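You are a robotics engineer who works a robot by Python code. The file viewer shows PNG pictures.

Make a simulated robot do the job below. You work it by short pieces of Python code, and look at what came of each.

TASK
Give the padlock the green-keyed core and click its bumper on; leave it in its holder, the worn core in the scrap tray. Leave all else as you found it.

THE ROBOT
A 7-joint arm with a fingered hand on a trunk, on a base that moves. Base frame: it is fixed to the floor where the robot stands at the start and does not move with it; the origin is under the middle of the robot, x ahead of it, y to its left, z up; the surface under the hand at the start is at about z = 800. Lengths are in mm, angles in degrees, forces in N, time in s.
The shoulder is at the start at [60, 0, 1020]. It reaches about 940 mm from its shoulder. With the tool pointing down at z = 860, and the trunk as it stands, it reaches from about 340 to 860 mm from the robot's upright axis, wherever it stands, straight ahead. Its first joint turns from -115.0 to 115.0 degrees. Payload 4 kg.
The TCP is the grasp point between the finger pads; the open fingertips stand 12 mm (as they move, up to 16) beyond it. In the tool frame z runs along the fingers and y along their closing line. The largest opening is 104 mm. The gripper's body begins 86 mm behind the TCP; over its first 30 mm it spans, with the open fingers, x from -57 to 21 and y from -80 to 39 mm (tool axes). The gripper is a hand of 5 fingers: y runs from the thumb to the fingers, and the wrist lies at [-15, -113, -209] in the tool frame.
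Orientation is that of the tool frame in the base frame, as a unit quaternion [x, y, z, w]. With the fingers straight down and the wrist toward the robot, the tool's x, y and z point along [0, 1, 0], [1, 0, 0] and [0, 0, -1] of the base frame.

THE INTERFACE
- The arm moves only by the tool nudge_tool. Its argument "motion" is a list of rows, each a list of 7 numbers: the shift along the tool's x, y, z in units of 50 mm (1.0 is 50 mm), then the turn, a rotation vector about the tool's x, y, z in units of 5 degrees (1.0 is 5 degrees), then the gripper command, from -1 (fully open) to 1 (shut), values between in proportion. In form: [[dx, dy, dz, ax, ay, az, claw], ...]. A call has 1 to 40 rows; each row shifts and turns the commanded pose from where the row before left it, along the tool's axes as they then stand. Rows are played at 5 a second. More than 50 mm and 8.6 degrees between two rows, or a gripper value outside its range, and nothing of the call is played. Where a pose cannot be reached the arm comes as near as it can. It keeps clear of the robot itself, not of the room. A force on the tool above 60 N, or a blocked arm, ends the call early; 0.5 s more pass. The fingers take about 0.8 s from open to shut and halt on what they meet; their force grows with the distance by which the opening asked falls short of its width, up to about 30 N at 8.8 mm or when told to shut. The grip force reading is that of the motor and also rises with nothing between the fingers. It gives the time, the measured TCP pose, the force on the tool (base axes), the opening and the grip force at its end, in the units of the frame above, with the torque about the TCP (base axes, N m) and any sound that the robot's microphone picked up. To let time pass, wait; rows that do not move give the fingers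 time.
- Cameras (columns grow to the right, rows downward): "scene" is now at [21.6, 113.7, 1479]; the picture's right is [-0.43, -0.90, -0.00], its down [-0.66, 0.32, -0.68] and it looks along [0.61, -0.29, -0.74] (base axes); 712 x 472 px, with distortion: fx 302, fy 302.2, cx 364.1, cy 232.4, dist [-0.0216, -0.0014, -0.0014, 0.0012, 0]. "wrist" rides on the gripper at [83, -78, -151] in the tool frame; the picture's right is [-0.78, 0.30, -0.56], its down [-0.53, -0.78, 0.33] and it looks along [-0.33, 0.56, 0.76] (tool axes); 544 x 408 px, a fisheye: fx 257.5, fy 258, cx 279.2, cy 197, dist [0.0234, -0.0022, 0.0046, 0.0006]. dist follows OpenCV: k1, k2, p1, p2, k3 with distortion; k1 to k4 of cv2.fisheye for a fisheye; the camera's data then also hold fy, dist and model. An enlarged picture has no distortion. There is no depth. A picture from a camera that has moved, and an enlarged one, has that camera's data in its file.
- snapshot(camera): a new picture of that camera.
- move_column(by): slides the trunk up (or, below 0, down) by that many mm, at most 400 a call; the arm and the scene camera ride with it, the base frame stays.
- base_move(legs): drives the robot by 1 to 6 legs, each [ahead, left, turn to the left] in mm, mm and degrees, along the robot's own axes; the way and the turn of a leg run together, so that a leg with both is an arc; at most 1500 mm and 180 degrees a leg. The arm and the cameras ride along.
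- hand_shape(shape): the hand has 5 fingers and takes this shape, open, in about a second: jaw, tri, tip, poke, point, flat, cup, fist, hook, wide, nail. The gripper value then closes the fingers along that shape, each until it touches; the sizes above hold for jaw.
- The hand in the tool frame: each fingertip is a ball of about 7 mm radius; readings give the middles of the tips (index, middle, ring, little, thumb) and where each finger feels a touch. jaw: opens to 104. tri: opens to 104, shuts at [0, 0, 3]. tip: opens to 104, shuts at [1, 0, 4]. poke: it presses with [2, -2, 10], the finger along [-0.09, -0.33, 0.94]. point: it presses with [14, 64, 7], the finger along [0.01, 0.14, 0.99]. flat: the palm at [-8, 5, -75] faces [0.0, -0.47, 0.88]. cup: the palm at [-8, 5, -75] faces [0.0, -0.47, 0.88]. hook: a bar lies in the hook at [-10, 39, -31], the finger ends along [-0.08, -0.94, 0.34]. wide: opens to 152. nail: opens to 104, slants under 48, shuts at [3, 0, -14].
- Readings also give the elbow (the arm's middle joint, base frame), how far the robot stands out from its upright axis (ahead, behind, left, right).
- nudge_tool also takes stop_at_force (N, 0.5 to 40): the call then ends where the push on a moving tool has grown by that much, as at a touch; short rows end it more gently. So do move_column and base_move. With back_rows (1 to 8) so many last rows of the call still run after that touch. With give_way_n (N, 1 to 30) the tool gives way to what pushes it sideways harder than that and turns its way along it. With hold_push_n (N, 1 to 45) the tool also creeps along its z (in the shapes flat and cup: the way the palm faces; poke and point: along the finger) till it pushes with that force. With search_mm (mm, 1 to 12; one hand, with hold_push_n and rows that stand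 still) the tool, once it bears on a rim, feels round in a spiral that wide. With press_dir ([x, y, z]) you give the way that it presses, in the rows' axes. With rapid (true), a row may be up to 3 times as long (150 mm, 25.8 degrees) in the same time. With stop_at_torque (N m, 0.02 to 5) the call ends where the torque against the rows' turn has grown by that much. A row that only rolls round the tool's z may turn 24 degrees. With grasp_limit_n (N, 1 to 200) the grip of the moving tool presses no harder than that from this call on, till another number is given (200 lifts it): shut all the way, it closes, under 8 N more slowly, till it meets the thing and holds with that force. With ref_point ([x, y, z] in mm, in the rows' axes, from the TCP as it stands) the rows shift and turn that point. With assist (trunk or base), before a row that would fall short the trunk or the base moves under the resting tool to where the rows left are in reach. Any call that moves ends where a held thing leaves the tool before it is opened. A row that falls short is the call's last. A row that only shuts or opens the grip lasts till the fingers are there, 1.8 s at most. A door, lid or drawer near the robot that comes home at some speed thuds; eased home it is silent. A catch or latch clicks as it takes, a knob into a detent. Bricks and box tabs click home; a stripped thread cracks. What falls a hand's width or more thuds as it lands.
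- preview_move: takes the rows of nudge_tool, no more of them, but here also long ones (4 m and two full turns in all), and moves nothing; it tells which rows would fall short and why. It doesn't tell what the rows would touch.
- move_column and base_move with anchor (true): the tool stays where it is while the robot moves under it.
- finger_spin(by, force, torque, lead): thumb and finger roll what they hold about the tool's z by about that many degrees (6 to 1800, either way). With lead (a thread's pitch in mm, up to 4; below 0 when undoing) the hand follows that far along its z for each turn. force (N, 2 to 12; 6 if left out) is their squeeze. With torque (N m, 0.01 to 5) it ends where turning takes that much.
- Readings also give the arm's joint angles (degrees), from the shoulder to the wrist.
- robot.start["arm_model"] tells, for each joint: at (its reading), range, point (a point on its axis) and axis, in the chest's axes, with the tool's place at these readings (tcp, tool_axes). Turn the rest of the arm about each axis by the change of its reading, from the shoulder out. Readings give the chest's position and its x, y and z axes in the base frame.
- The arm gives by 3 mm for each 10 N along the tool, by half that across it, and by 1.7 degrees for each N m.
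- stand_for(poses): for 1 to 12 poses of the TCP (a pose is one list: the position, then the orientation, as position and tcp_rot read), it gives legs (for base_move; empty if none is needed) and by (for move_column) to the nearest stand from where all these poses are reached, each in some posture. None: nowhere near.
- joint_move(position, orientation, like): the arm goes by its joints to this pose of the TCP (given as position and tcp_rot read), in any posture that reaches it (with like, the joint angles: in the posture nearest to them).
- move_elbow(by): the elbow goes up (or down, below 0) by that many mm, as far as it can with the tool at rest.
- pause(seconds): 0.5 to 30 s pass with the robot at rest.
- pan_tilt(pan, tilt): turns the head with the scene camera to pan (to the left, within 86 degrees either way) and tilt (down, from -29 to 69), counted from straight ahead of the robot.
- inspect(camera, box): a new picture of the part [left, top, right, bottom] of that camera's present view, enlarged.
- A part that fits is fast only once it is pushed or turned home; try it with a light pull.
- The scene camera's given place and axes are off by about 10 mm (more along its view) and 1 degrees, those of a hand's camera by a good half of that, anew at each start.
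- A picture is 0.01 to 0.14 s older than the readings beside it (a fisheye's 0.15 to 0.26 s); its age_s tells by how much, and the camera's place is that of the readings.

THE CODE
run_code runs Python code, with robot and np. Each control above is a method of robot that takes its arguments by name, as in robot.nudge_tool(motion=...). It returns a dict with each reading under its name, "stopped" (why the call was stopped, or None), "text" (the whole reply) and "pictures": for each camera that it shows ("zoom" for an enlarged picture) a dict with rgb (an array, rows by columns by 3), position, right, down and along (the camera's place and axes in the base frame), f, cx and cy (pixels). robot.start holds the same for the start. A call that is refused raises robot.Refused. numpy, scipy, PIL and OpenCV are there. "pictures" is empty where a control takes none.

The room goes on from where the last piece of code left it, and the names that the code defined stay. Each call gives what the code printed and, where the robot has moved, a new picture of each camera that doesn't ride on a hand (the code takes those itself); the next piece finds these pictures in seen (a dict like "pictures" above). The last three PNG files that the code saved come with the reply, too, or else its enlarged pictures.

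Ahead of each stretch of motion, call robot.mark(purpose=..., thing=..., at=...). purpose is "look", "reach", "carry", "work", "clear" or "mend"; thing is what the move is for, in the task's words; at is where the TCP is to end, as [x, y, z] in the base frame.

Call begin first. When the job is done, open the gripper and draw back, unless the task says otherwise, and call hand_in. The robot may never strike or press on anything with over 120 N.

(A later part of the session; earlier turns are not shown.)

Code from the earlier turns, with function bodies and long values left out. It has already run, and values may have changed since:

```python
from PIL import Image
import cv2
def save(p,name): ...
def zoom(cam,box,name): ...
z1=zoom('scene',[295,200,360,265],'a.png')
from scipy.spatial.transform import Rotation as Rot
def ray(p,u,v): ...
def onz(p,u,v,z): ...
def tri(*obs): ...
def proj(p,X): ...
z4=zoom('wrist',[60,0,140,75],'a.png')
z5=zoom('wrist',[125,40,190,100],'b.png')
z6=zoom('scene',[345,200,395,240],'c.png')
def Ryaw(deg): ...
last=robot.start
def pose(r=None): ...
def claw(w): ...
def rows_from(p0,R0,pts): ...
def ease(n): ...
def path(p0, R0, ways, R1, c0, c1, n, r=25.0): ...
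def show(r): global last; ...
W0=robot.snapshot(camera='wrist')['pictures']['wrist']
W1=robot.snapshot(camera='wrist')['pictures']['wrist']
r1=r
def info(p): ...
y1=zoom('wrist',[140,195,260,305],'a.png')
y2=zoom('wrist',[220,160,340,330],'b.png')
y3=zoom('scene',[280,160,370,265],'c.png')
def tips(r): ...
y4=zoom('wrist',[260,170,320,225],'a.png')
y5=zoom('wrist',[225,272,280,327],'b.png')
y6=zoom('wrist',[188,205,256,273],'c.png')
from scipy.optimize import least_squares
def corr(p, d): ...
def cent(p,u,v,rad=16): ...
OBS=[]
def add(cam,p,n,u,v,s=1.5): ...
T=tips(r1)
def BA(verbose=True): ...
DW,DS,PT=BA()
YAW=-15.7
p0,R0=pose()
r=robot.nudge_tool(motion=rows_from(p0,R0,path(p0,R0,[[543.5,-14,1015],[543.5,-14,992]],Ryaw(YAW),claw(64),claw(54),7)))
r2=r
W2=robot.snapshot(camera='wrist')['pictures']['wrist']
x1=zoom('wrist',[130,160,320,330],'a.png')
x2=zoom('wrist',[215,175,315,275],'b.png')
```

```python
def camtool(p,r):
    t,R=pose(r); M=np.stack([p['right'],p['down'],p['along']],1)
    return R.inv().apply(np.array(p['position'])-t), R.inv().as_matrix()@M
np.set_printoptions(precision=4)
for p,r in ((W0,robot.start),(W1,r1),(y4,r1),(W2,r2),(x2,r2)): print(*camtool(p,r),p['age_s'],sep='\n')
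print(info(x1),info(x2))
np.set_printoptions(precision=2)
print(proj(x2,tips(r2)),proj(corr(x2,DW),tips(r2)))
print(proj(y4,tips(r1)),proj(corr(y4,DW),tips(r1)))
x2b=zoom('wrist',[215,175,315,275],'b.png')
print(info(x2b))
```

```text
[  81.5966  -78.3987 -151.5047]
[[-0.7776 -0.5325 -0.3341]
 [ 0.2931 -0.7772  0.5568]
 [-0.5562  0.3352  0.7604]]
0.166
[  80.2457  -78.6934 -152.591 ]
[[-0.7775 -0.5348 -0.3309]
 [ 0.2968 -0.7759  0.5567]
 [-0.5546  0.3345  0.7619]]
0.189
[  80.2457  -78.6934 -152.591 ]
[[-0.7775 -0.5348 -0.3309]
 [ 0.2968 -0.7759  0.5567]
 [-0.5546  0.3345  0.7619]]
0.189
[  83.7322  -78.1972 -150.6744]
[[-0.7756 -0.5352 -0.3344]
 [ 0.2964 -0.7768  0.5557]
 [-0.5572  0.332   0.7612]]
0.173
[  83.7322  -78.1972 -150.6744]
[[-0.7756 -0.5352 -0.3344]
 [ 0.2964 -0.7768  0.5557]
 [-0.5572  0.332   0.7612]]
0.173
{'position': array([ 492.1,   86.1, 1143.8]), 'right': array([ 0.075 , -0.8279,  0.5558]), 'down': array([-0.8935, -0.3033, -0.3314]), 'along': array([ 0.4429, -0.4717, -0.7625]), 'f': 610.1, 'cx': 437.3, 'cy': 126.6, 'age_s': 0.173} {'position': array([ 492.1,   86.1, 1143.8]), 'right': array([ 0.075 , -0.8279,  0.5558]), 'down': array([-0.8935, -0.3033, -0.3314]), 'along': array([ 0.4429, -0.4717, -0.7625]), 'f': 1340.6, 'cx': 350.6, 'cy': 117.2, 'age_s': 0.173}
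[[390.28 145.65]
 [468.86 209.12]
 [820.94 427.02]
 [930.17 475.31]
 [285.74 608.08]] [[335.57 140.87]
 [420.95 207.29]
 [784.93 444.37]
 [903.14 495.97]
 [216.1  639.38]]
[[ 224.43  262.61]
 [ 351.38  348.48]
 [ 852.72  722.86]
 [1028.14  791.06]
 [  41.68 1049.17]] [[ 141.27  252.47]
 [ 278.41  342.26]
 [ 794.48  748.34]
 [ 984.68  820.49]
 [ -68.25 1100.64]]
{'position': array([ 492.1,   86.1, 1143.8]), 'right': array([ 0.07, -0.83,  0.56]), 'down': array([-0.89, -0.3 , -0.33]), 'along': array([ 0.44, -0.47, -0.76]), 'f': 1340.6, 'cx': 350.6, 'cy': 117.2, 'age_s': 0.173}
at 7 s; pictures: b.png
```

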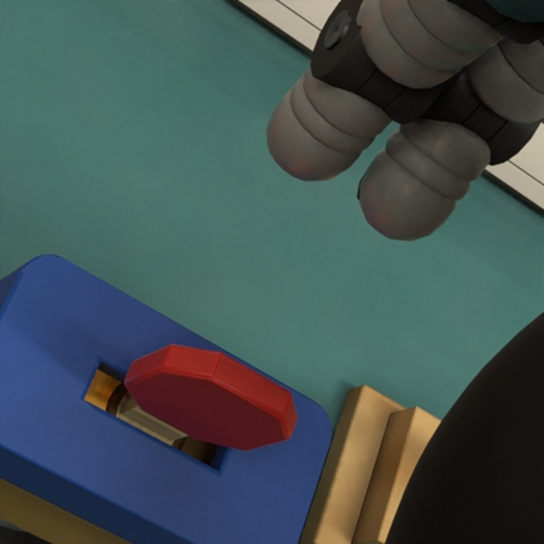

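```python
# nominal camera in tool
cs=[camtool(p,r) for p,r in ((W0,robot.start),(W1,r1),(W2,r2))]
CN_t=np.array([82.7,-78.2,-151.2]); CN_R=Rot.from_matrix(np.array([c[1] for c in cs])).mean()
VIEWS={}  # name -> (reading, picture)
VIEWS['0']=(robot.start,W0); VIEWS['1']=(r1,W1); VIEWS['2']=(r2,W2)
def camR(p): return Rot.from_matrix(np.stack([p['right'],p['down'],p['along']],1))
def view_prior(r,p):
    t,R=pose(r); Rc=camR(p)*CN_R.inv()
    Rm=Rot.concatenate([R,Rc]).mean()
    tc=np.array(p['position'])-Rm.apply(CN_t)
    return 0.6*t+0.4*tc,Rm
def withpose(p,t,R,X):
    q=dict(p); q['position']=t+R.apply(CN_t+X[:3]); M=(R*CN_R*Rot.from_rotvec(np.radians(X[3:]))).as_matrix()
    q['right'],q['down'],q['along']=M.T; return q
O2=[]
def ad(view,p,n,u,v,s=1.5): O2.append((view,p,n,u,v,s))
for cam,p,n,u,v,s in OBS:
    if not isinstance(n,str): continue
    vw='s' if cam=='s' else ('0' if (p is z4 or p is z5) else '1')
    ad(vw,p,n,u,v,s)
for n,uv in dict(FL=(109,313),FR=(318,404),BL=(185,189)).items(): ad('2',x1,n,*cent(x1,*uv,rad=13),1.0)
ad('2',x2,'sFL',81,399,2); ad('2',x2,'sFR',221,473,2); ad('2',x2,'sBL',100,358,2); ad('2',x2,'tBL',416,407,2)
TIPO=[(y4,r1['fingertips'][0],143,250,6),(y4,r1['fingertips'][1],279,343,6),(y5,r1['fingertips'][4],228,255,25),
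      (x2,r2['fingertips'][0],312,135,4),(x2,r2['fingertips'][1],405,194,4),(x1,r2['fingertips'][4],361,360,6)]
def BA2(verbose=True):
    names=sorted({o[2] for o in O2}); vs=list(VIEWS)
    pri={v:view_prior(*VIEWS[v]) for v in vs}
    X0=[PT[n] if n in PT else tri(*[(corr(o[1],DS if o[0]=='s' else DW),o[3],o[4]) for o in O2 if o[2]==n])[0] for n in names]
    nv=len(vs)
    def unpack(x):
        X=x[:6]; ds=x[6:12]; dv=x[12:12+6*nv].reshape(-1,6); P=dict(zip(names,x[12+6*nv:].reshape(-1,3)))
        T={v:(pri[v][0]+dv[i,:3],pri[v][1]*Rot.from_rotvec(np.radians(dv[i,3:]))) for i,v in enumerate(vs)}
        return X,ds,dv,P,T
    def f(x):
        X,ds,dv,P,T=unpack(x); res=[]; cache={}
        for vw,p,n,u,v,s in O2:
            k=id(p)
            if k not in cache: cache[k]=corr(p,ds) if vw=='s' else withpose(p,*T[vw],X)
            res+=list((proj(cache[k],P[n])[0]-[u,v])/s)
        for p,t,u,v,s in TIPO:
            res+=list((proj(withpose(p,np.zeros(3),Rot.identity(),X),t)[0]-[u,v])/s)
        res+=list(X/[5,5,5,.6,.6,.6])+list(ds/[7,7,12,.8,.8,.8])+list((dv/[.8,.8,.8,.12,.12,.12]).ravel())
        return np.array(res)
    s=least_squares(f,np.r_[np.zeros(12+6*nv),np.array(X0).ravel()],loss='soft_l1',f_scale=2,x_scale='jac')
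    X,ds,dv,P,T=unpack(s.x)
    if verbose:
        print('X',X,'ds',ds,'cost',s.cost); R=f(s.x)
        print('max res',np.abs(R[:2*len(O2)]).max(),'tips',R[2*len(O2):2*len(O2)+2*len(TIPO)])
        for i,v in enumerate(vs): print(v,T[v][0],dv[i])
        for n in names: print(n,P[n])
    return X,ds,P,T
XC,DS2,PT2,TV=BA2()
print('slot centre',np.mean([PT2[k] for k in ('sFL','sFR','sBL','sBR')],0),'holder',np.mean([PT2[k] for k in ('FL','FR','BL','BR')],0))
```

```text
X [-10.91   9.38   2.23  -0.8    0.09   0.22] ds [-1.44  1.95  9.71 -0.34 -0.21 -0.06] cost 10.923534222042857
max res 0.5037677792432049 tips [-0.1   0.28 -0.07 -0.32  0.91 -0.93  0.8  -0.62 -1.08  1.15  0.58 -0.41]
0 [ 305.6  -370.38 1055.38] [ 0.07 -0.21 -0.06 -0.01 -0.03  0.02]
1 [ 518.03  -11.66 1051.94] [ 0.14  0.86 -0.58 -0.01  0.04  0.01]
2 [544.24 -15.75 993.42] [-0.23 -0.6   0.72  0.03 -0.01 -0.01]
BL [585.    25.97 853.33]
BR [557.29 -70.62 854.74]
FL [526.93  42.03 853.33]
FR [499.89 -54.4  854.19]
l2 [ 553.48 -155.58  884.21]
sBL [549.22  -3.32 956.18]
sBR [541.36 -26.57 957.58]
sFL [542.85  -1.55 955.78]
sFR [535.88 -25.35 956.77]
tBL [ 581.01 -129.35  862.23]
tBR [ 565.65 -179.48  863.81]
tFL [ 546.43 -119.01  862.52]
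tFR [ 531.51 -169.77  863.76]
slot centre [542.33 -14.2  956.58] holder [542.28 -14.25 853.9 ]
at 7 s; pictures: none, as the robot has not moved
```

```python
def brief(r):
    global last
    last=r
    p,R=pose(r); M=R.as_matrix()
    print('stop:',r['stopped'],'| pos',p,'yaw %.2f'%np.degrees(np.arctan2(M[1,1],M[0,1])),'tilt',np.round(M[:2,2]*57.3,2),'F',r['force'],'M',r['moment'],'w',r['width'],'g',r['grasp_force'])
    skip=('clock','position','tcp_rot','force:','moment','width','grasp_force','shape','joint angles','elbow','joints allow','trunk','robot x','stands','chest','head')
    for l in r['text'].splitlines():
        if not l.startswith(skip): print('   ',l)
# dead-reckoned commanded pose
CP=np.array([544.1,-15.4,993.2]); CR=Ryaw(YAW); CC=claw(54)
def go(ways,n,R1=None,c1=None,extra=0,r=25.,**kw):
    global CP,CR,CC
    R1=CR if R1 is None else R1; c1=CC if c1 is None else c1
    pts=path(CP,CR,ways,R1,CC,c1,n,r)
    rows=rows_from(CP,CR,pts)+[[0,0,0,0,0,0,float(c1)]]*extra
    res=robot.nudge_tool(motion=rows,**kw); brief(res)
    if res['stopped'] is None: CP=np.array(ways[-1],float); CR=R1; CC=c1
    else: print('!! stopped; CP not updated')
    return res
def grip(c,n=3,**kw):
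    global CC
    res=robot.nudge_tool(motion=[[0,0,0,0,0,0,float(c)]]*n,**kw); brief(res); CC=c; return res
r=go([[542.3,-14.2,975],[542.3,-14.2,952.5]],6,c1=claw(44)); r3=r
W3=robot.snapshot(camera='wrist')['pictures']['wrist']
v1=zoom('wrist',[130,130,350,330],'a.png')
v2=zoom('wrist',[225,160,335,290],'b.png')
v3=zoom('scene',[290,180,360,265],'c.png')
```

```text
stop: None | pos [542.4 -13.1 949.7] yaw -15.78 tilt [0.09 0.07] F [-0.6, -0.2, -0.6] M [0.01, 0.02, 0.01] w 44.8 g 0.1
    fingertips: [[9.0, 29.4, 3.8], [-9.3, 28.4, 4.6], [-24.7, -6.9, -55.3], [-37.0, -8.3, -62.0], [-0.1, -30.3, 2.1]]
at 9 s; pictures: scene, a.png, b.png, c.png
```

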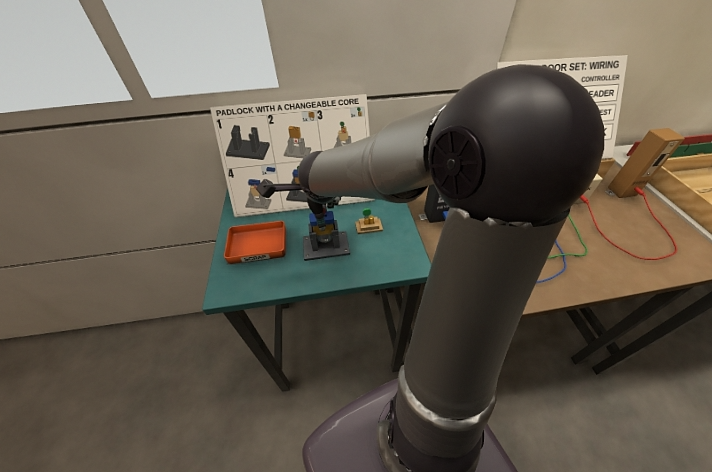

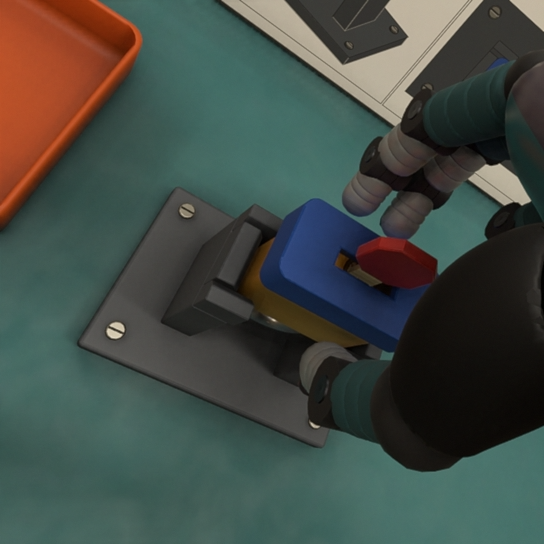

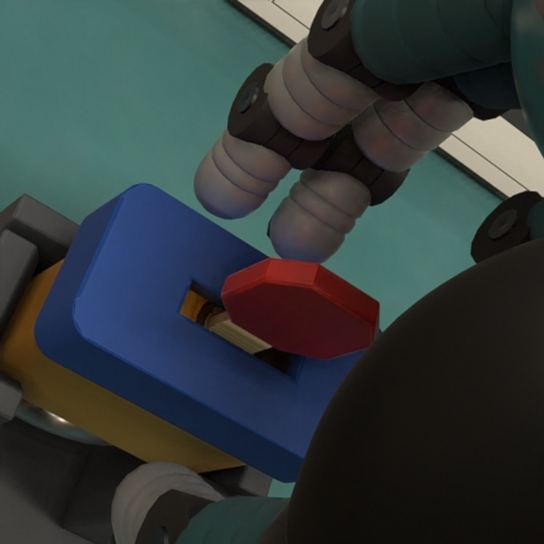

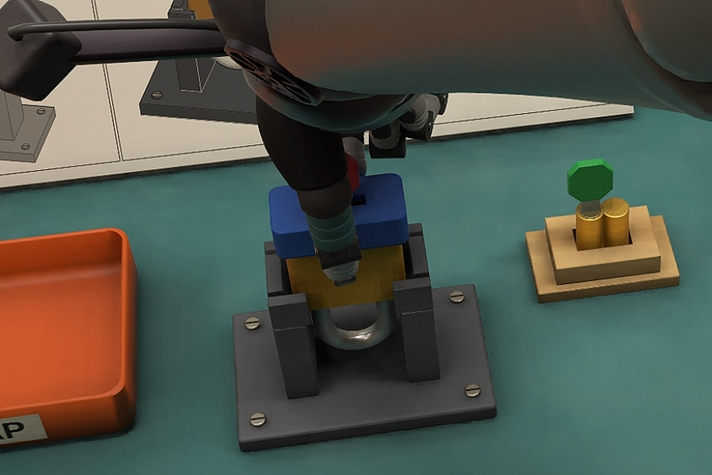

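```python
VIEWS['3']=(r3,W3)
for n,uv in dict(FL=(116,329),BL=(187,210)).items(): ad('3',v1,n,*cent(v1,*uv,rad=12),1.0)
ad('3',v2,'sFL',177,313,2); ad('3',v2,'sFR',296,378,2); ad('3',v2,'sBL',192,277,2)
TIPO+=[(v2,r3['fingertips'][0],230,183,4),(v2,r3['fingertips'][1],305,230,4),(v1,r3['fingertips'][4],326,368,6)]
def BA2(verbose=True):
    names=sorted({o[2] for o in O2}); vs=list(VIEWS)
    pri={v:view_prior(*VIEWS[v]) for v in vs}
    X0=[PT[n] if n in PT else tri(*[(corr(o[1],DS if o[0]=='s' else DW),o[3],o[4]) for o in O2 if o[2]==n])[0] for n in names]
    nv=len(vs)
    def unpack(x):
        X=x[:6]; ds=x[6:12]; dv=x[12:12+6*nv].reshape(-1,6); P=dict(zip(names,x[12+6*nv:].reshape(-1,3)))
        T={v:(pri[v][0]+dv[i,:3],pri[v][1]*Rot.from_rotvec(np.radians(dv[i,3:]))) for i,v in enumerate(vs)}
        return X,ds,dv,P,T
    def f(x):
        X,ds,dv,P,T=unpack(x); res=[]; cache={}
        for vw,p,n,u,v,s in O2:
            k=id(p)
            if k not in cache: cache[k]=corr(p,ds) if vw=='s' else withpose(p,*T[vw],X)
            res+=list((proj(cache[k],P[n])[0]-[u,v])/s)
        for p,t,u,v,s in TIPO:
            res+=list((proj(withpose(p,np.zeros(3),Rot.identity(),X),t)[0]-[u,v])/s)
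        res+=list(X/[6,6,6,.6,.6,.6])+list(ds/[7,7,12,.8,.8,.8])+list((dv/[.9,.9,.9,.12,.12,.12]).ravel())
        for grp,sg in ((('FL','FR','BL','BR'),.1),(('sFL','sFR','sBL','sBR'),.3),(('tFL','tFR','tBL','tBR'),.2)):
            z=np.array([P[k][2] for k in grp]); res+=list((z-z.mean())/sg)
        res+=list((P['FL']+P['BR']-P['FR']-P['BL'])[:2]/.1)+[(np.linalg.norm(P['FL']-P['BR'])-np.linalg.norm(P['FR']-P['BL']))/.1]
        return np.array(res)
    s=least_squares(f,np.r_[np.zeros(12+6*nv),np.array(X0).ravel()],loss='soft_l1',f_scale=2,x_scale='jac')
    X,ds,dv,P,T=unpack(s.x)
    if verbose:
        print('X',X,'ds',ds,'cost',s.cost); R=f(s.x)
        print('max res',np.abs(R[:2*len(O2)]).max(),'tips',R[2*len(O2):2*len(O2)+2*len(TIPO)])
        for i,v in enumerate(vs): print(v,T[v][0],dv[i])
        for n in names: print(n,P[n])
    return X,ds,P,T
XC,DS2,PT2,TV=BA2()
sc=np.mean([PT2[k] for k in ('sFL','sFR','sBL','sBR')],0); hc=np.mean([PT2[k] for k in ('FL','FR','BL','BR')],0)
print('slot centre',sc,'holder',hc,'in tool',TV['3'][1].inv().apply(sc-TV['3'][0]),TV['3'][1].inv().apply(hc-TV['3'][0]))
d=PT2['FL']+PT2['BL']-PT2['FR']-PT2['BR']; print('yaw',-np.degrees(np.arctan2(d[0],d[1])),np.linalg.norm(d)/2,np.linalg.norm(PT2['FL']-PT2['BL']))
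```

```text
X [-11.59   9.4    1.93  -0.75  -0.15   0.32] ds [-1.71  1.29 11.58 -0.42 -0.31  0.08] cost 14.309046057553681
max res 0.8674483956517065 tips [ 0.11  0.19  0.2  -0.44  0.94 -0.97  0.99 -0.72 -0.81  1.04  0.62 -0.46 -0.17 -0.59 -1.    1.27 -0.11  0.02]
0 [ 305.53 -370.49 1055.24] [ 0.   -0.32 -0.2   0.   -0.04  0.01]
1 [ 518.23  -11.3  1051.71] [ 0.35  1.22 -0.81 -0.01  0.04  0.  ]
2 [544.41 -15.19 993.23] [-0.06 -0.04  0.52  0.02  0.01 -0.01]
3 [541.87 -13.33 951.67] [-0.32 -0.72  0.52  0.01 -0.    0.01]
BL [584.81  27.4  854.33]
BR [558.02 -68.95 854.33]
FL [526.95  43.49 854.33]
FR [500.15 -52.86 854.33]
l2 [ 554.4  -154.12  883.25]
sBL [549.04  -2.18 956.89]
sBR [542.19 -24.92 956.95]
sFL [542.58  -0.33 956.78]
sFR [536.06 -24.21 956.92]
tBL [ 580.99 -127.46  862.35]
tBR [ 566.88 -178.03  862.35]
tFL [ 546.75 -117.47  862.34]
tFR [ 532.68 -168.27  862.36]
slot centre [542.47 -12.91 956.88] holder [542.48 -12.73 854.33] in tool [ 0.57  0.46 -5.21] [ 0.65  0.4  97.35]
yaw -15.538815856496688 100.00626918049284 60.06137682621213
at 9 s; pictures: none, as the robot has not moved
```

```python
r=grip(1,n=3); r4=r
W4=robot.snapshot(camera='wrist')['pictures']['wrist']
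u1=zoom('wrist',[130,130,350,330],'a.png')
u2=zoom('wrist',[225,160,335,290],'b.png')
```

```text
stop: None | pos [542.3 -12.  950.1] yaw -15.69 tilt [0.09 0.07] F [0.0, 0.7, 0.3] M [-0.02, -0.03, 0.03] w 24.0 g 30.5
    mean force: [0.26, 0.2, -0.09]
    fingertips: [[7.7, 22.6, 3.7], [-9.1, 21.2, 3.3], [-24.0, -7.5, -62.7], [-35.9, -7.2, -69.0], [-0.3, -16.0, 2.1]]
    touch: [[8.2, 17.0, 4.4], [-8.5, 16.2, 2.9], -, -, [0.4, -12.2, 2.5]]
at 12 s; pictures: scene, a.png, b.png
```

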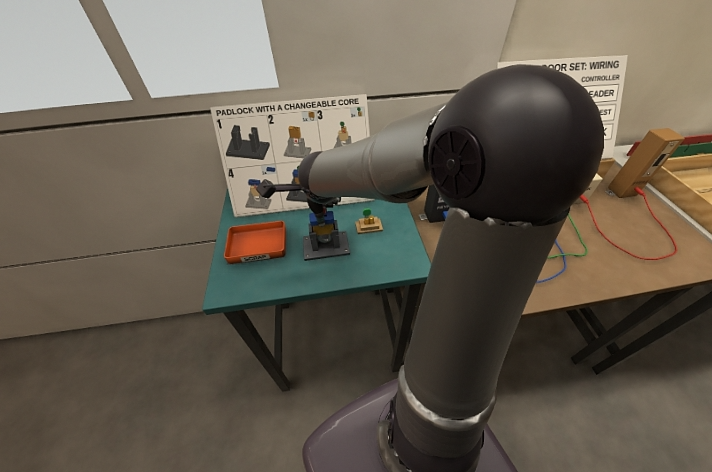

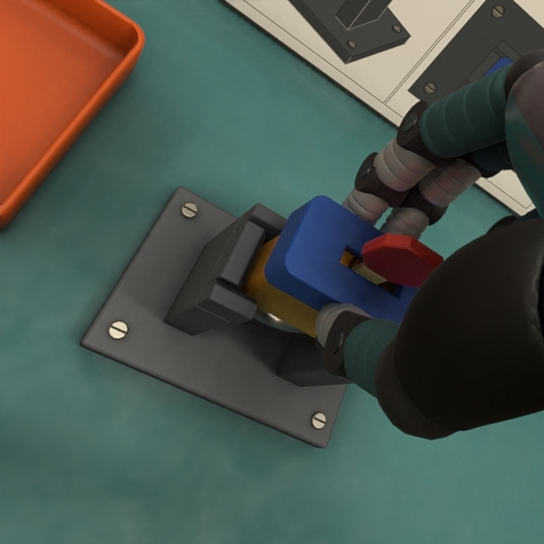

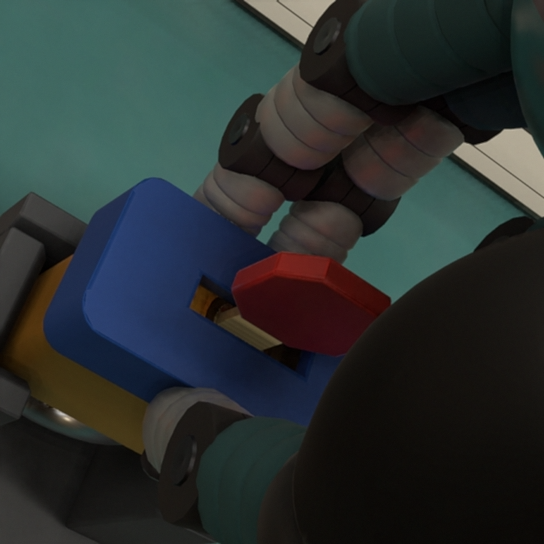

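```python
robot.mark(purpose='work',thing='bumper',at=[542.3,-14.2,1010])
r=go([CP+[0,0,6]],5,extra=2,stop_at_force=30); r5=r
W5=robot.snapshot(camera='wrist')['pictures']['wrist']
u3=zoom('wrist',[130,130,350,330],'a.png')
u4=zoom('wrist',[225,160,335,290],'b.png')
u5=zoom('scene',[290,180,360,265],'c.png')
```

```text
stop: None | pos [542.1 -14.  955.1] yaw -15.78 tilt [-0.07  0.09] F [-0.6, 0.8, -5.2] M [0.04, 0.06, 0.01] w 23.7 g 29.7
    mean force: [-0.78, 0.3, -5.09]
    fingertips: [[7.7, 22.6, 3.7], [-9.1, 21.2, 3.3], [-24.4, -4.3, -64.1], [-37.7, -5.4, -70.3], [-0.3, -16.0, 2.1]]
    touch: [[7.9, 16.6, 4.1], [-8.3, 17.5, 4.0], -, -, [0.2, -12.4, 1.9]]
at 13 s; pictures: scene, a.png, b.png, c.png
```

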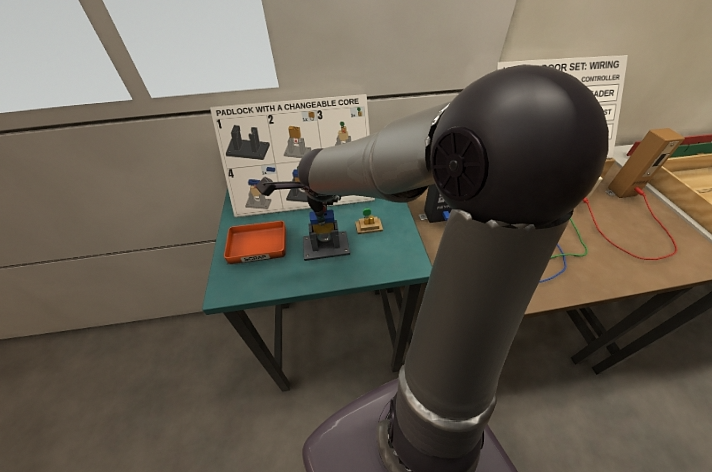

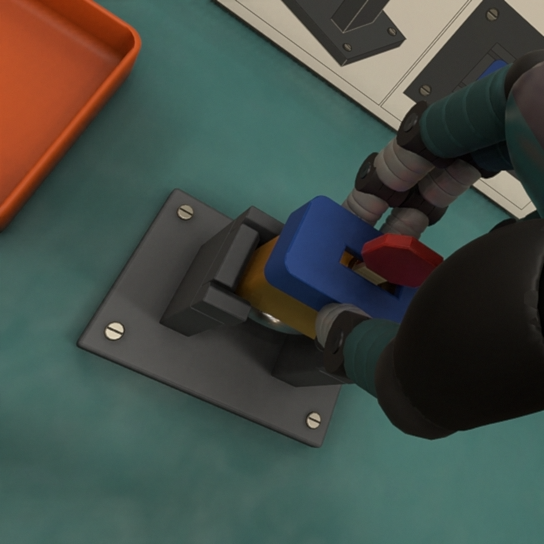

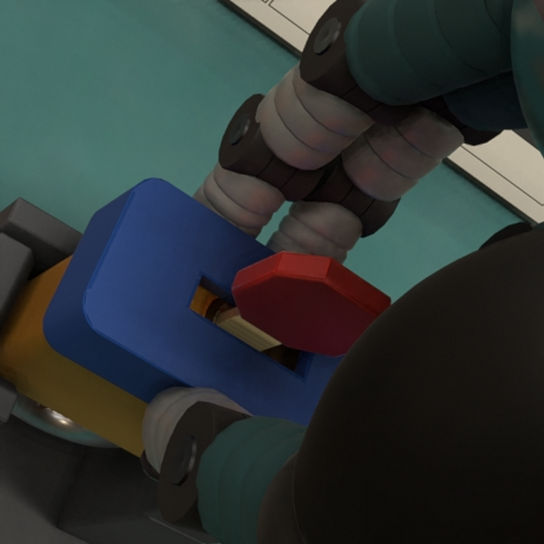

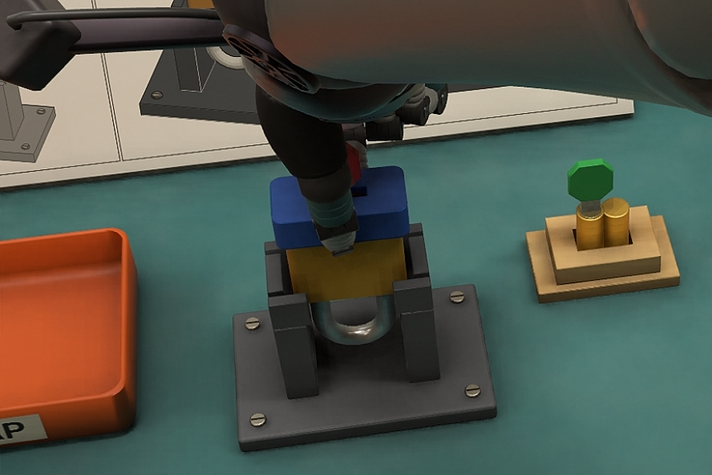

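```python
print(r5['text'])
h1=zoom('wrist',[180,190,260,270],'a.png')
h2=zoom('scene',[300,212,348,252],'b.png')
h3=zoom('scene',[222,120,275,165],'c.png')
```

```text
clock: 13.1
position: [542.1, -14.0, 955.1]
tcp_rot: [0.797, 0.603, 0.0, -0.001]
force: [-0.6, 0.8, -5.2]
mean force: [-0.78, 0.3, -5.09]
moment: [0.04, 0.06, 0.01]
width: 23.7
grasp_force: 29.7
shape: tri
fingertips: [[7.7, 22.6, 3.7], [-9.1, 21.2, 3.3], [-24.4, -4.3, -64.1], [-37.7, -5.4, -70.3], [-0.3, -16.0, 2.1]]
touch: [[7.9, 16.6, 4.1], [-8.3, 17.5, 4.0], -, -, [0.2, -12.4, 1.9]]
joint angles: [29.3, 15.0, 33.8, 111.2, -44.1, 26.4, 51.6]
elbow: [139.4, -46.0, 1359.0]
joints allow a turn about the tool's z of: [170.0, -200.0]
trunk travel left (down, up): [-600.0, 390.0]
robot x, y, heading: [0.9, 0.6, -0.3]
stands out: [599.0, 276.0, 276.0, 276.0]
chest position: [0.8, 0.8, 1018.4]
chest axes: [[1.0, 0.0, -0.0014], [0.0, 1.0, -0.0005], [0.0014, 0.0005, 1.0]]
head pan, tilt: [-25.4, 47.3]
at 13 s; pictures: a.png, b.png, c.png
```

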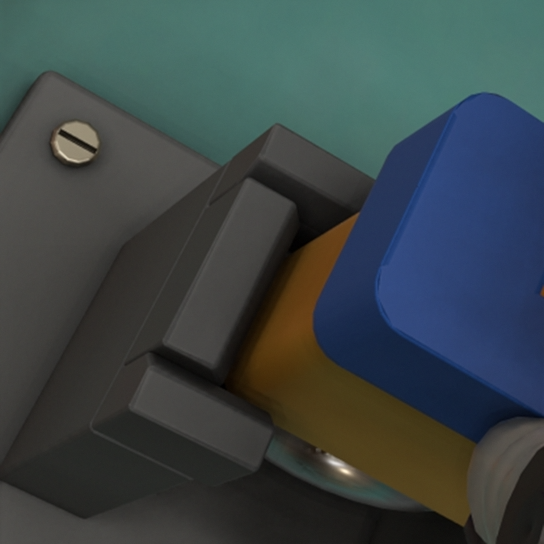

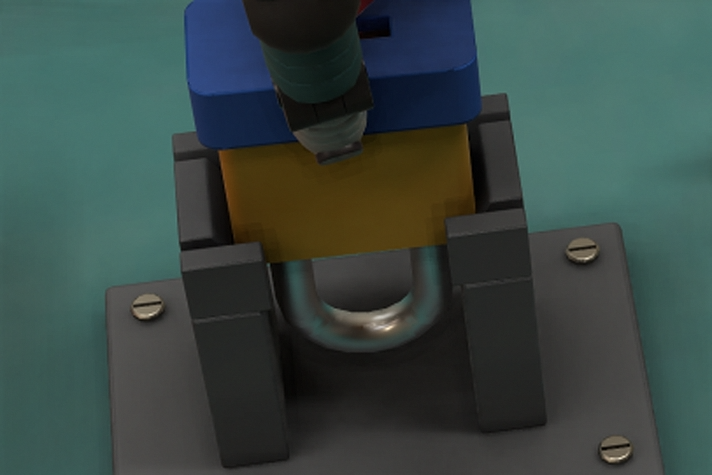

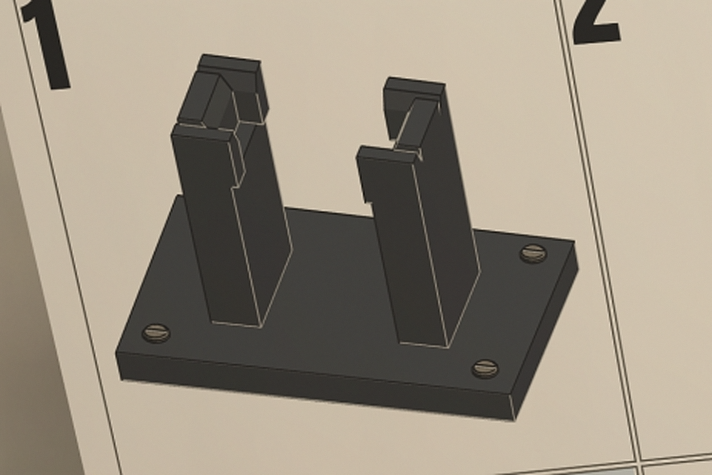

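```python
HC=hc.copy(); YAW=-15.55
RH=Ryaw(YAW); EX=RH.apply([1,0,0]); EY=RH.apply([0,1,0])
def H(X): X=np.array(X)-np.r_[HC[:2],0]; return np.array([X@EX,X@EY,X[2]])
def Hinv(a): return np.r_[HC[:2],0]+a[0]*EX+a[1]*EY+[0,0,a[2]]
def wv(p,v): return withpose(p,*TV[v],XC)
q=wv(y6,'1')
for n,uv in dict(back1=(215,82),back2=(490,240),front1=(110,265),front2=(400,422),left1=(95,205),left2=(160,85),right1=(505,295),right2=(462,405)).items(): print(n,H(onz(q,*uv,956.9)))
s1=corr(z1,DS2); w4=wv(z4,'0'); w1=wv(y1,'1')
def t(*o): X,e=tri(*o); return H(X),e
print('bumper lower front edge', [H(onz(q,90,300,z)) for z in (940,942,944)])
print('L post front cheek top outer-left',t((s1,221,254),(w1,214,226)), 'seam',t((s1,224,283),(w1,201,237)))
print('R post front cheek seam outer-right',t((s1,435,259),(w4,331,325)),'top',t((s1,432,229),(w4,331,291)))
def onplaneY(p,u,v,y):
    o,d=ray(p,u,v); a=H(o); b=H(o+d)-a; return a+b*(y-a[1])/b[1]
def onplaneX(p,u,v,x):
    o,d=ray(p,u,v); a=H(o); b=H(o+d)-a; return a+b*(x-a[0])/b[0]
for y in (-10,-11,-12): print(y,'body lower edge',onplaneY(s1,330,253,y),'body L',onplaneY(s1,246,195,y),'R',onplaneY(s1,395,177,y))
for y in (-13.5,-14.5): print(y,'bumper lower edge',onplaneY(s1,315,184,y),'top edge',onplaneY(s1,312,152,y))
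Image.fromarray(cv2.resize(z4['rgb'][150:430,200:480],None,fx=3,fy=3,interpolation=cv2.INTER_CUBIC)).save('a.png')
```

```text
back1 [ 22.26  14.69 956.9 ]
back2 [-24.02  14.94 956.9 ]
front1 [ 23.04 -14.67 956.9 ]
front2 [-22.08 -14.98 956.9 ]
left1 [ 28.44  -8.64 956.9 ]
left2 [ 28.63  10.28 956.9 ]
right1 [-29.44   8.68 956.9 ]
right2 [-29.63  -8.73 956.9 ]
bumper lower front edge [array([ 20.25, -14.77, 940.  ]), array([ 20.59, -15.37, 942.  ]), array([ 20.94, -15.97, 944.  ])]
L post front cheek top outer-left (array([ 35.2 , -20.16, 919.52]), [0.0, 0.0]) seam (array([ 35.72, -21.16, 906.22]), [0.4, 0.4])
R post front cheek seam outer-right (array([-35.77, -20.23, 903.21]), [0.0, 0.0]) top (array([-35.75, -18.11, 917.35]), [0.8, 0.8])
-10 body lower edge [ -0.34 -10.   901.95] body L [ 24.15 -10.   935.69] R [-25.63 -10.   935.32]
-11 body lower edge [ -0.37 -11.   903.04] body L [ 24.07 -11.   936.72] R [-25.61 -11.   936.35]
-12 body lower edge [ -0.41 -12.   904.14] body L [ 23.99 -12.   937.75] R [-25.6  -12.   937.39]
-13.5 bumper lower edge [  0.93 -13.5  940.38] top edge [  0.28 -13.5  955.42]
-14.5 bumper lower edge [  0.9  -14.5  941.41] top edge [  0.25 -14.5  956.42]
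at 13 s; pictures: a.png
```

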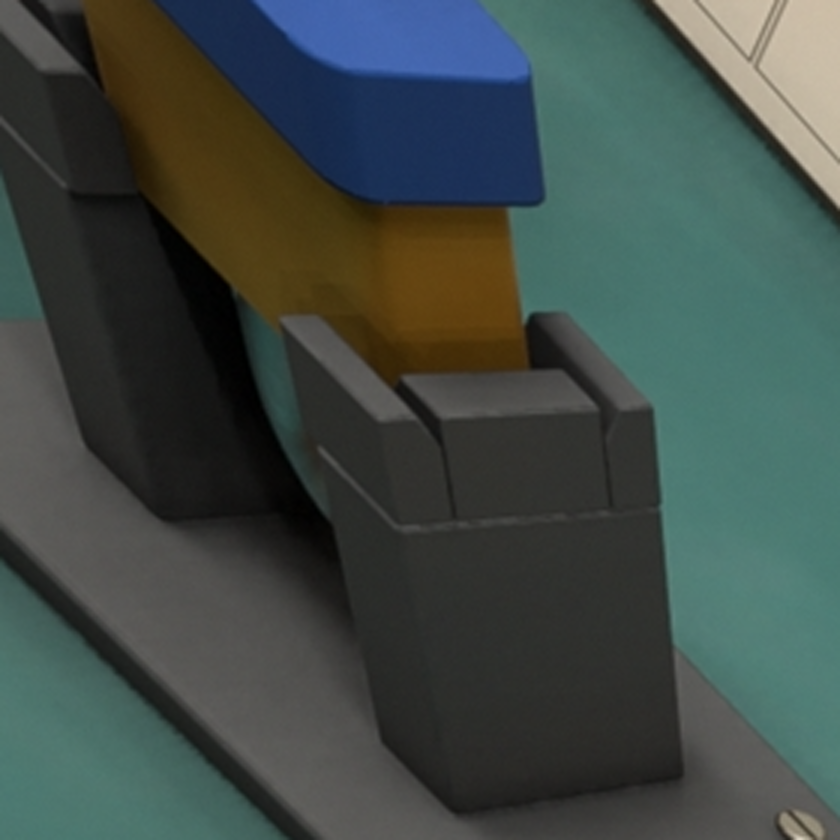

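```python
for uv in ((400,528),(456,517),(608,510),(660,507),(441,418),(598,410),(382,422),(652,408),(437,440),(606,428)):
    print(uv,onplaneX(w4,200+(uv[0]+.5)/3-.5,150+(uv[1]+.5)/3-.5,-35.75))
robot.mark(purpose='mend',thing='bumper',at=[542.3,-14.2,954])
r=go([CP+[0,0,-3]],3,extra=5,grasp_limit_n=10); r6=r
W6=robot.snapshot(camera='wrist')['pictures']['wrist']
u6=zoom('wrist',[225,160,335,290],'b.png')
u7=zoom('scene',[290,180,360,265],'c.png')
```

```text
(400, 528) [-35.75 -19.46 902.81]
(456, 517) [-35.75 -11.42 903.83]
(608, 510) [-35.75  11.21 903.14]
(660, 507) [-35.75  19.48 902.98]
(441, 418) [-35.75 -11.18 918.5 ]
(598, 410) [-35.75  11.35 918.63]
(382, 422) [-35.75 -19.15 918.31]
(652, 408) [-35.75  19.6  918.56]
(437, 440) [-35.75 -12.24 915.39]
(606, 428) [-35.75  12.26 915.88]
stop: None | pos [542.3 -12.3 951.9] yaw -15.78 tilt [-0.07  0.09] F [-0.3, -0.1, -5.3] M [-0.02, 0.04, 0.01] w 25.3 g 10.0
    mean force: [0.06, 0.02, -5.12]
    fingertips: [[8.5, 21.4, 4.2], [-9.1, 22.2, 4.0], [-24.4, -4.3, -64.1], [-37.7, -5.4, -70.3], [0.1, -18.5, 3.5]]
    touch: [[7.7, 16.2, 3.0], [-10.2, 16.6, 4.1], -, -, [0.1, -12.7, 3.6]]
at 15 s; pictures: scene, b.png, c.png
```

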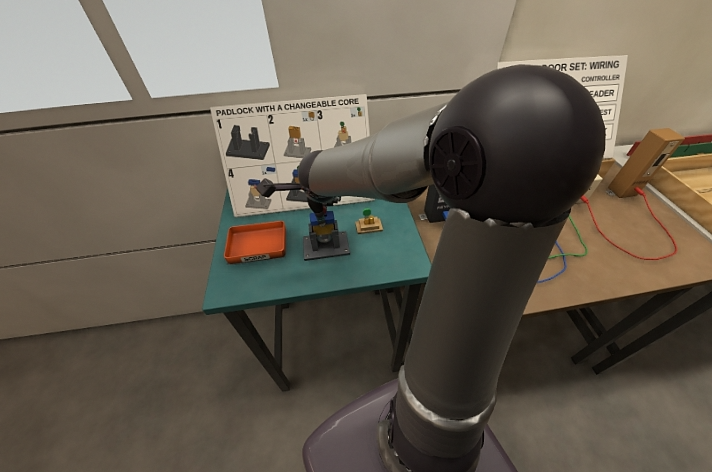

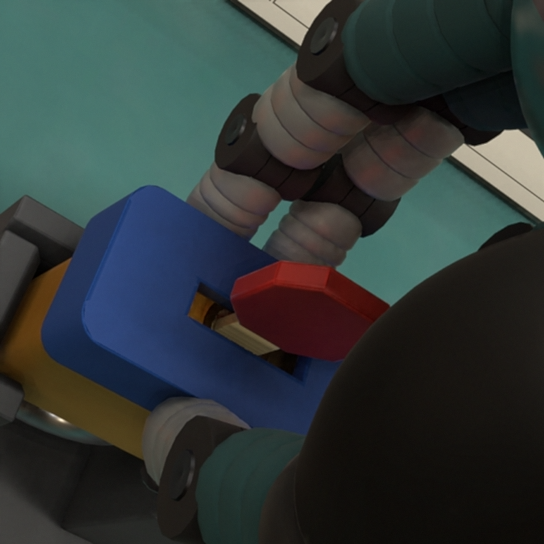

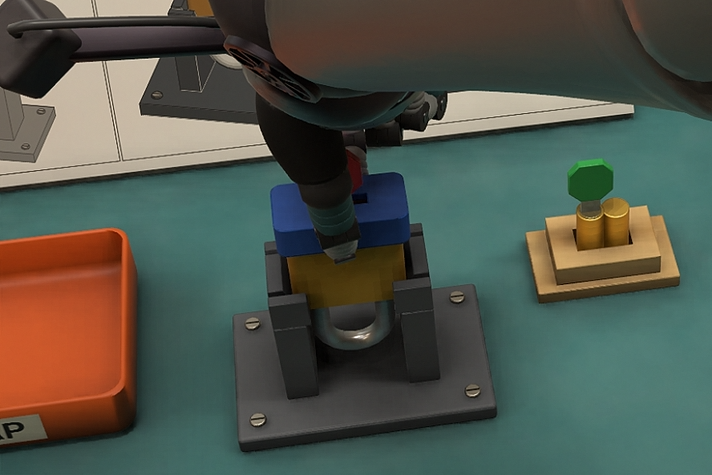

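```python
def play(pts,extra=0,**kw):
    global CP,CR,CC
    rows=rows_from(CP,CR,pts)+[[0,0,0,0,0,0,float(pts[-1][2])]]*extra
    res=robot.nudge_tool(motion=rows,**kw); brief(res)
    if res['stopped'] is None: CP,CR,CC=pts[-1]
    else: print('!! stopped; CP not updated')
    p,R=pose(res); F=np.array(res.get('mean force',res['force']))
    print('   tool F',R.inv().apply(F),'tool M',R.inv().apply(res['moment']))
    return res
G0=CP+[0,0,-3]; GR=CR
PIV=G0+GR.apply([0,1.9-11,48])
def lean(th,side=0,up=0):
    Q=Rot.from_rotvec(-EX*np.radians(th)); R=Q*GR
    return (PIV+Q.apply(G0-PIV)+R.apply([0,-side,-up]),R,1.0)
robot.mark(purpose='work',thing='bumper',at=list(map(float,lean(5)[0])))
pts=[(CP+[0,0,-1.5],CR,1.0),(G0,GR,1.0)]+[lean(t) for t in (1,2,3,4,5)]
r=play(pts,extra=3,grasp_limit_n=200,stop_at_force=25); r7=r
u6=zoom('wrist',[130,130,350,330],'b.png')
u7=zoom('scene',[290,180,360,265],'c.png')
```

```text
stop: None | pos [538.2 -11.7 950.6] yaw -15.79 tilt [ 4.74 -1.15] F [0.1, 0.9, -3.3] M [-0.02, 0.06, 0.03] w 22.9 g 29.8
    mean force: [0.51, 1.86, -2.07]
    fingertips: [[8.5, 21.4, 4.2], [-9.5, 21.3, 3.3], [-25.0, -4.1, -64.8], [-36.9, -5.1, -71.0], [-0.2, -17.3, 3.1]]
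    touch: [[9.6, 16.8, 4.1], [-8.4, 16.5, 2.9], -, -, [0.1, -12.0, 2.9]]
   tool F [ 1.92 -0.19  2.07] tool M [ 0.05 -0.03 -0.03]
at 17 s; pictures: scene, b.png, c.png
```

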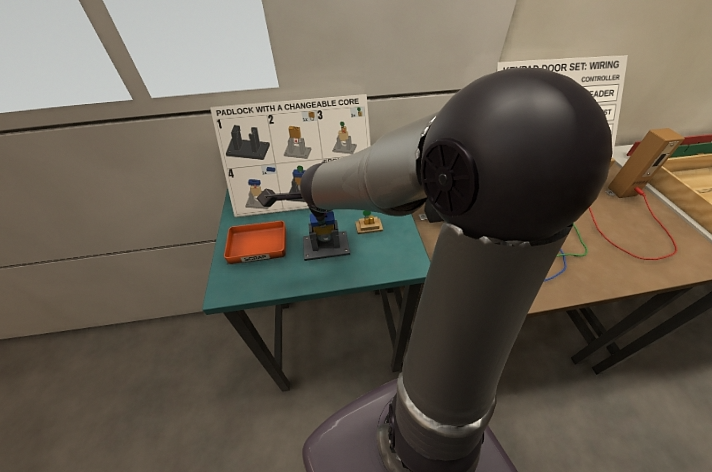

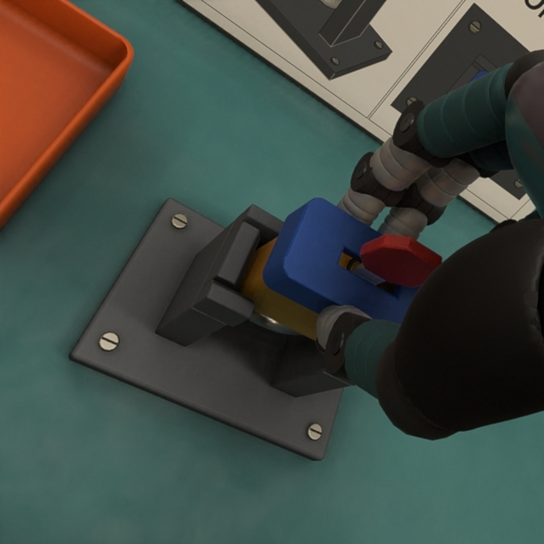

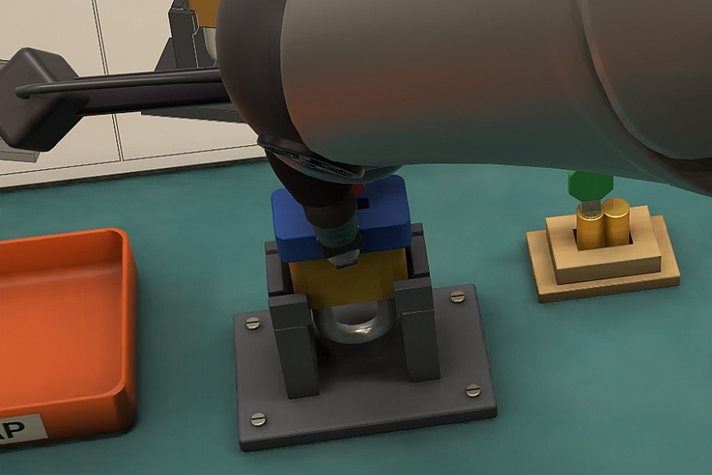

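```python
G0=G0+EX*0.8; PIV=PIV+EX*0.8
r=play([lean(6,0,-.7),lean(7,0.5,-1.2),lean(8,1,-1.5)],extra=4,stop_at_force=15); r8=r
u6=zoom('wrist',[130,130,350,330],'b.png')
u7=zoom('scene',[290,180,360,265],'c.png')
```

```text
stop: None | pos [535.1 -11.  952. ] yaw -15.74 tilt [ 7.72 -2.05] F [1.2, -1.3, 1.2] M [-0.03, -0.04, 0.01] w 22.9 g 30.5
    mean force: [1.18, -1.18, 1.7]
    fingertips: [[8.5, 21.4, 4.2], [-9.5, 21.3, 3.3], [-25.0, -4.1, -64.8], [-36.9, -5.1, -71.0], [0.2, -16.6, 2.2]]
    touch: [[8.9, 17.0, 3.0], [-8.6, 16.6, 3.5], -, -, [0.9, -11.6, 1.6]]
   tool F [-0.81  1.68 -1.48] tool M [-0.05 -0.02 -0.01]
at 19 s; pictures: scene, b.png, c.png
```

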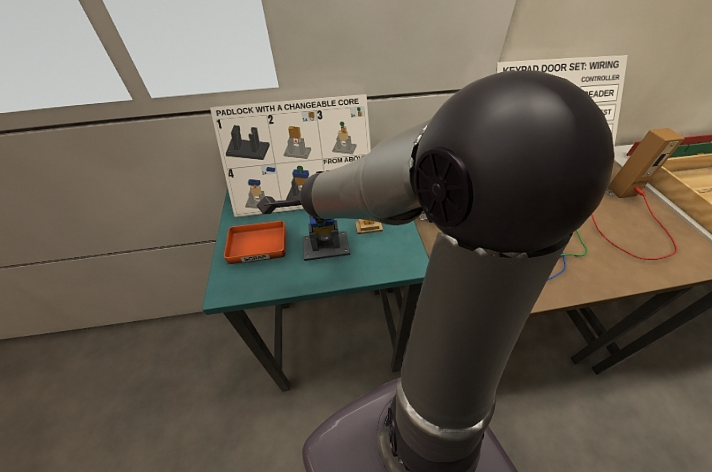

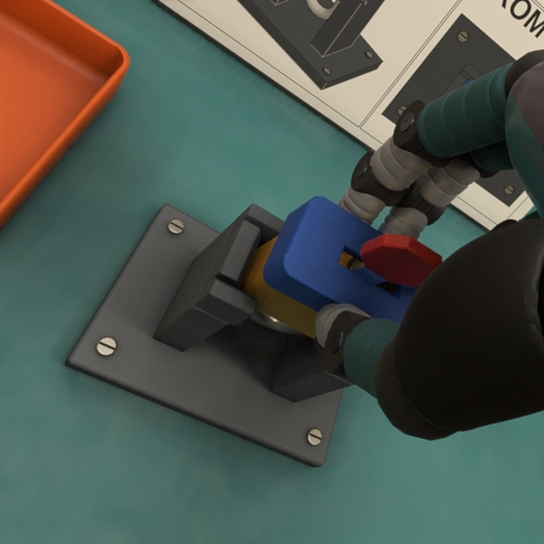

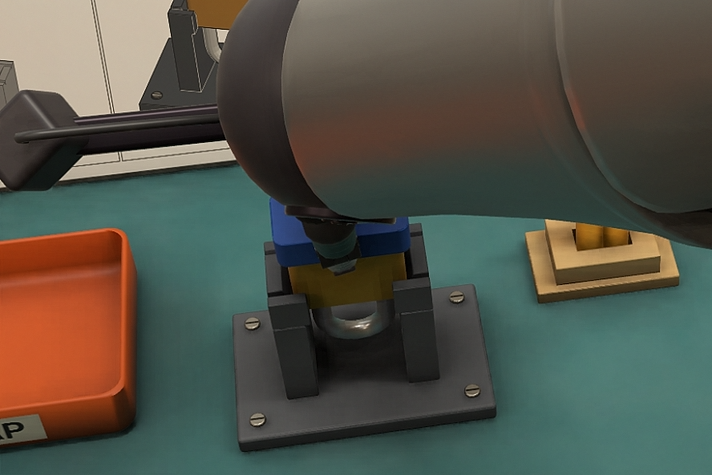

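```python
r=play([lean(9,1.7,-1.5),lean(10,2.4,-1.5),lean(11,3,-1.5)],extra=4,stop_at_force=15); r9=r
u6=zoom('wrist',[130,130,350,330],'b.png')
u7=zoom('scene',[290,180,360,265],'c.png')
```

```text
stop: None | pos [533.7 -10.5 950.9] yaw -16.00 tilt [10.64 -3.12] F [6.7, -3.7, 3.0] M [0.0, 0.0, 0.0] w 23.0 g 29.6
    mean force: [6.66, -3.42, 3.15]
    fingertips: [[8.9, 22.0, 3.6], [-9.5, 22.1, 4.3], [-25.0, -4.1, -64.8], [-36.9, -5.1, -71.0], [-0.1, -15.4, 1.6]]
    touch: [[8.9, 17.7, 4.1], [-8.8, 17.6, 4.1], -, -, [0.2, -10.6, 1.9]]
   tool F [-1.45  7.82 -1.67] tool M [0. 0. 0.]
at 21 s; pictures: scene, b.png, c.png
```

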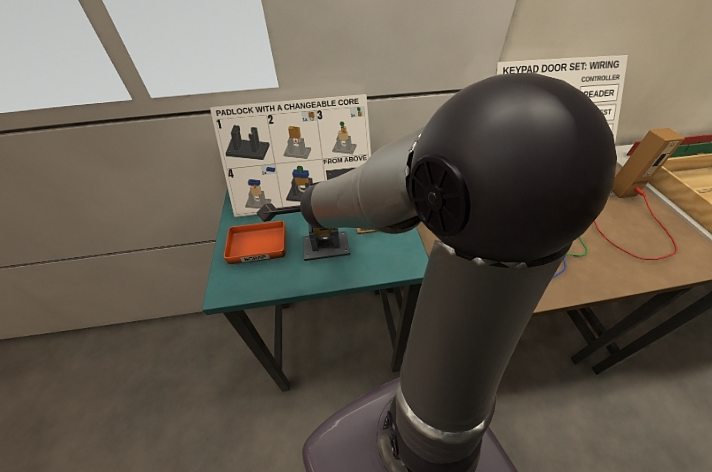

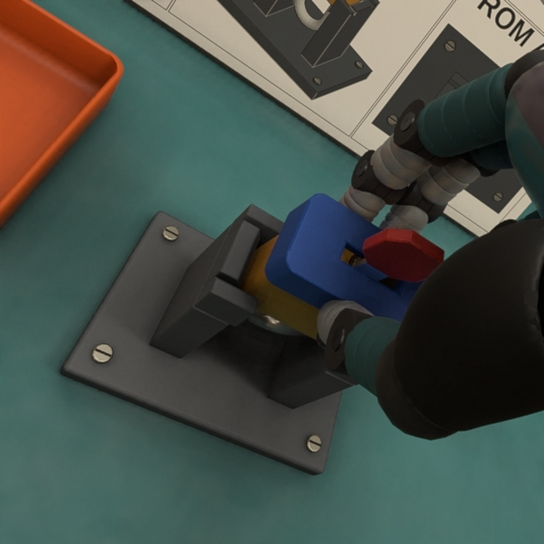

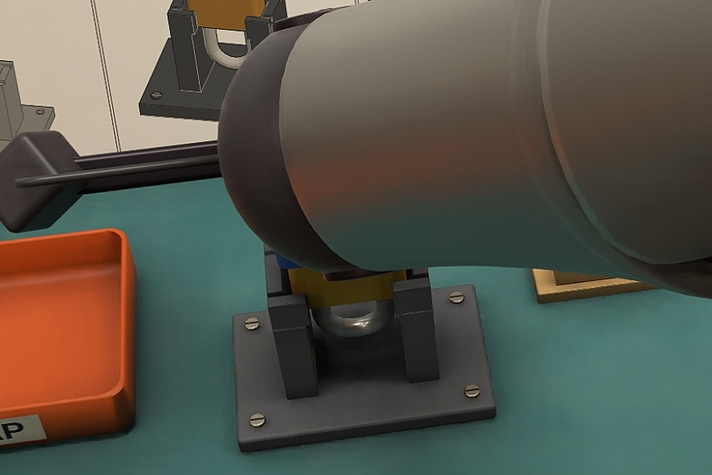

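```python
u8=zoom('wrist',[225,160,335,290],'a.png')
r=play([lean(11,3,u) for u in (-.3,.9,2.1,3.3,4.5)],extra=3,stop_at_force=30); r10=r
u6=zoom('wrist',[225,160,335,290],'b.png')
u7=zoom('scene',[290,180,360,265],'c.png')
```

```text
stop: None | pos [531.5 -10.5 956.8] yaw -15.83 tilt [10.55 -3.18] F [7.8, -1.6, -2.1] M [-0.02, -0.04, 0.07] w 23.0 g 30.0
    mean force: [7.66, -2.2, -1.32]
    fingertips: [[10.1, 21.7, 3.5], [-8.2, 21.3, 4.1], [-25.0, -4.1, -64.8], [-36.9, -5.1, -71.0], [1.1, -14.9, 2.6]]
    touch: [[8.9, 17.7, 3.9], [-7.4, 17.6, 4.7], -, -, [1.4, -11.0, 1.6]]
    heard: pop
   tool F [-0.02  7.57  2.83] tool M [-0.04  0.01 -0.07]
at 22 s; pictures: scene, a.png, b.png, c.png
```

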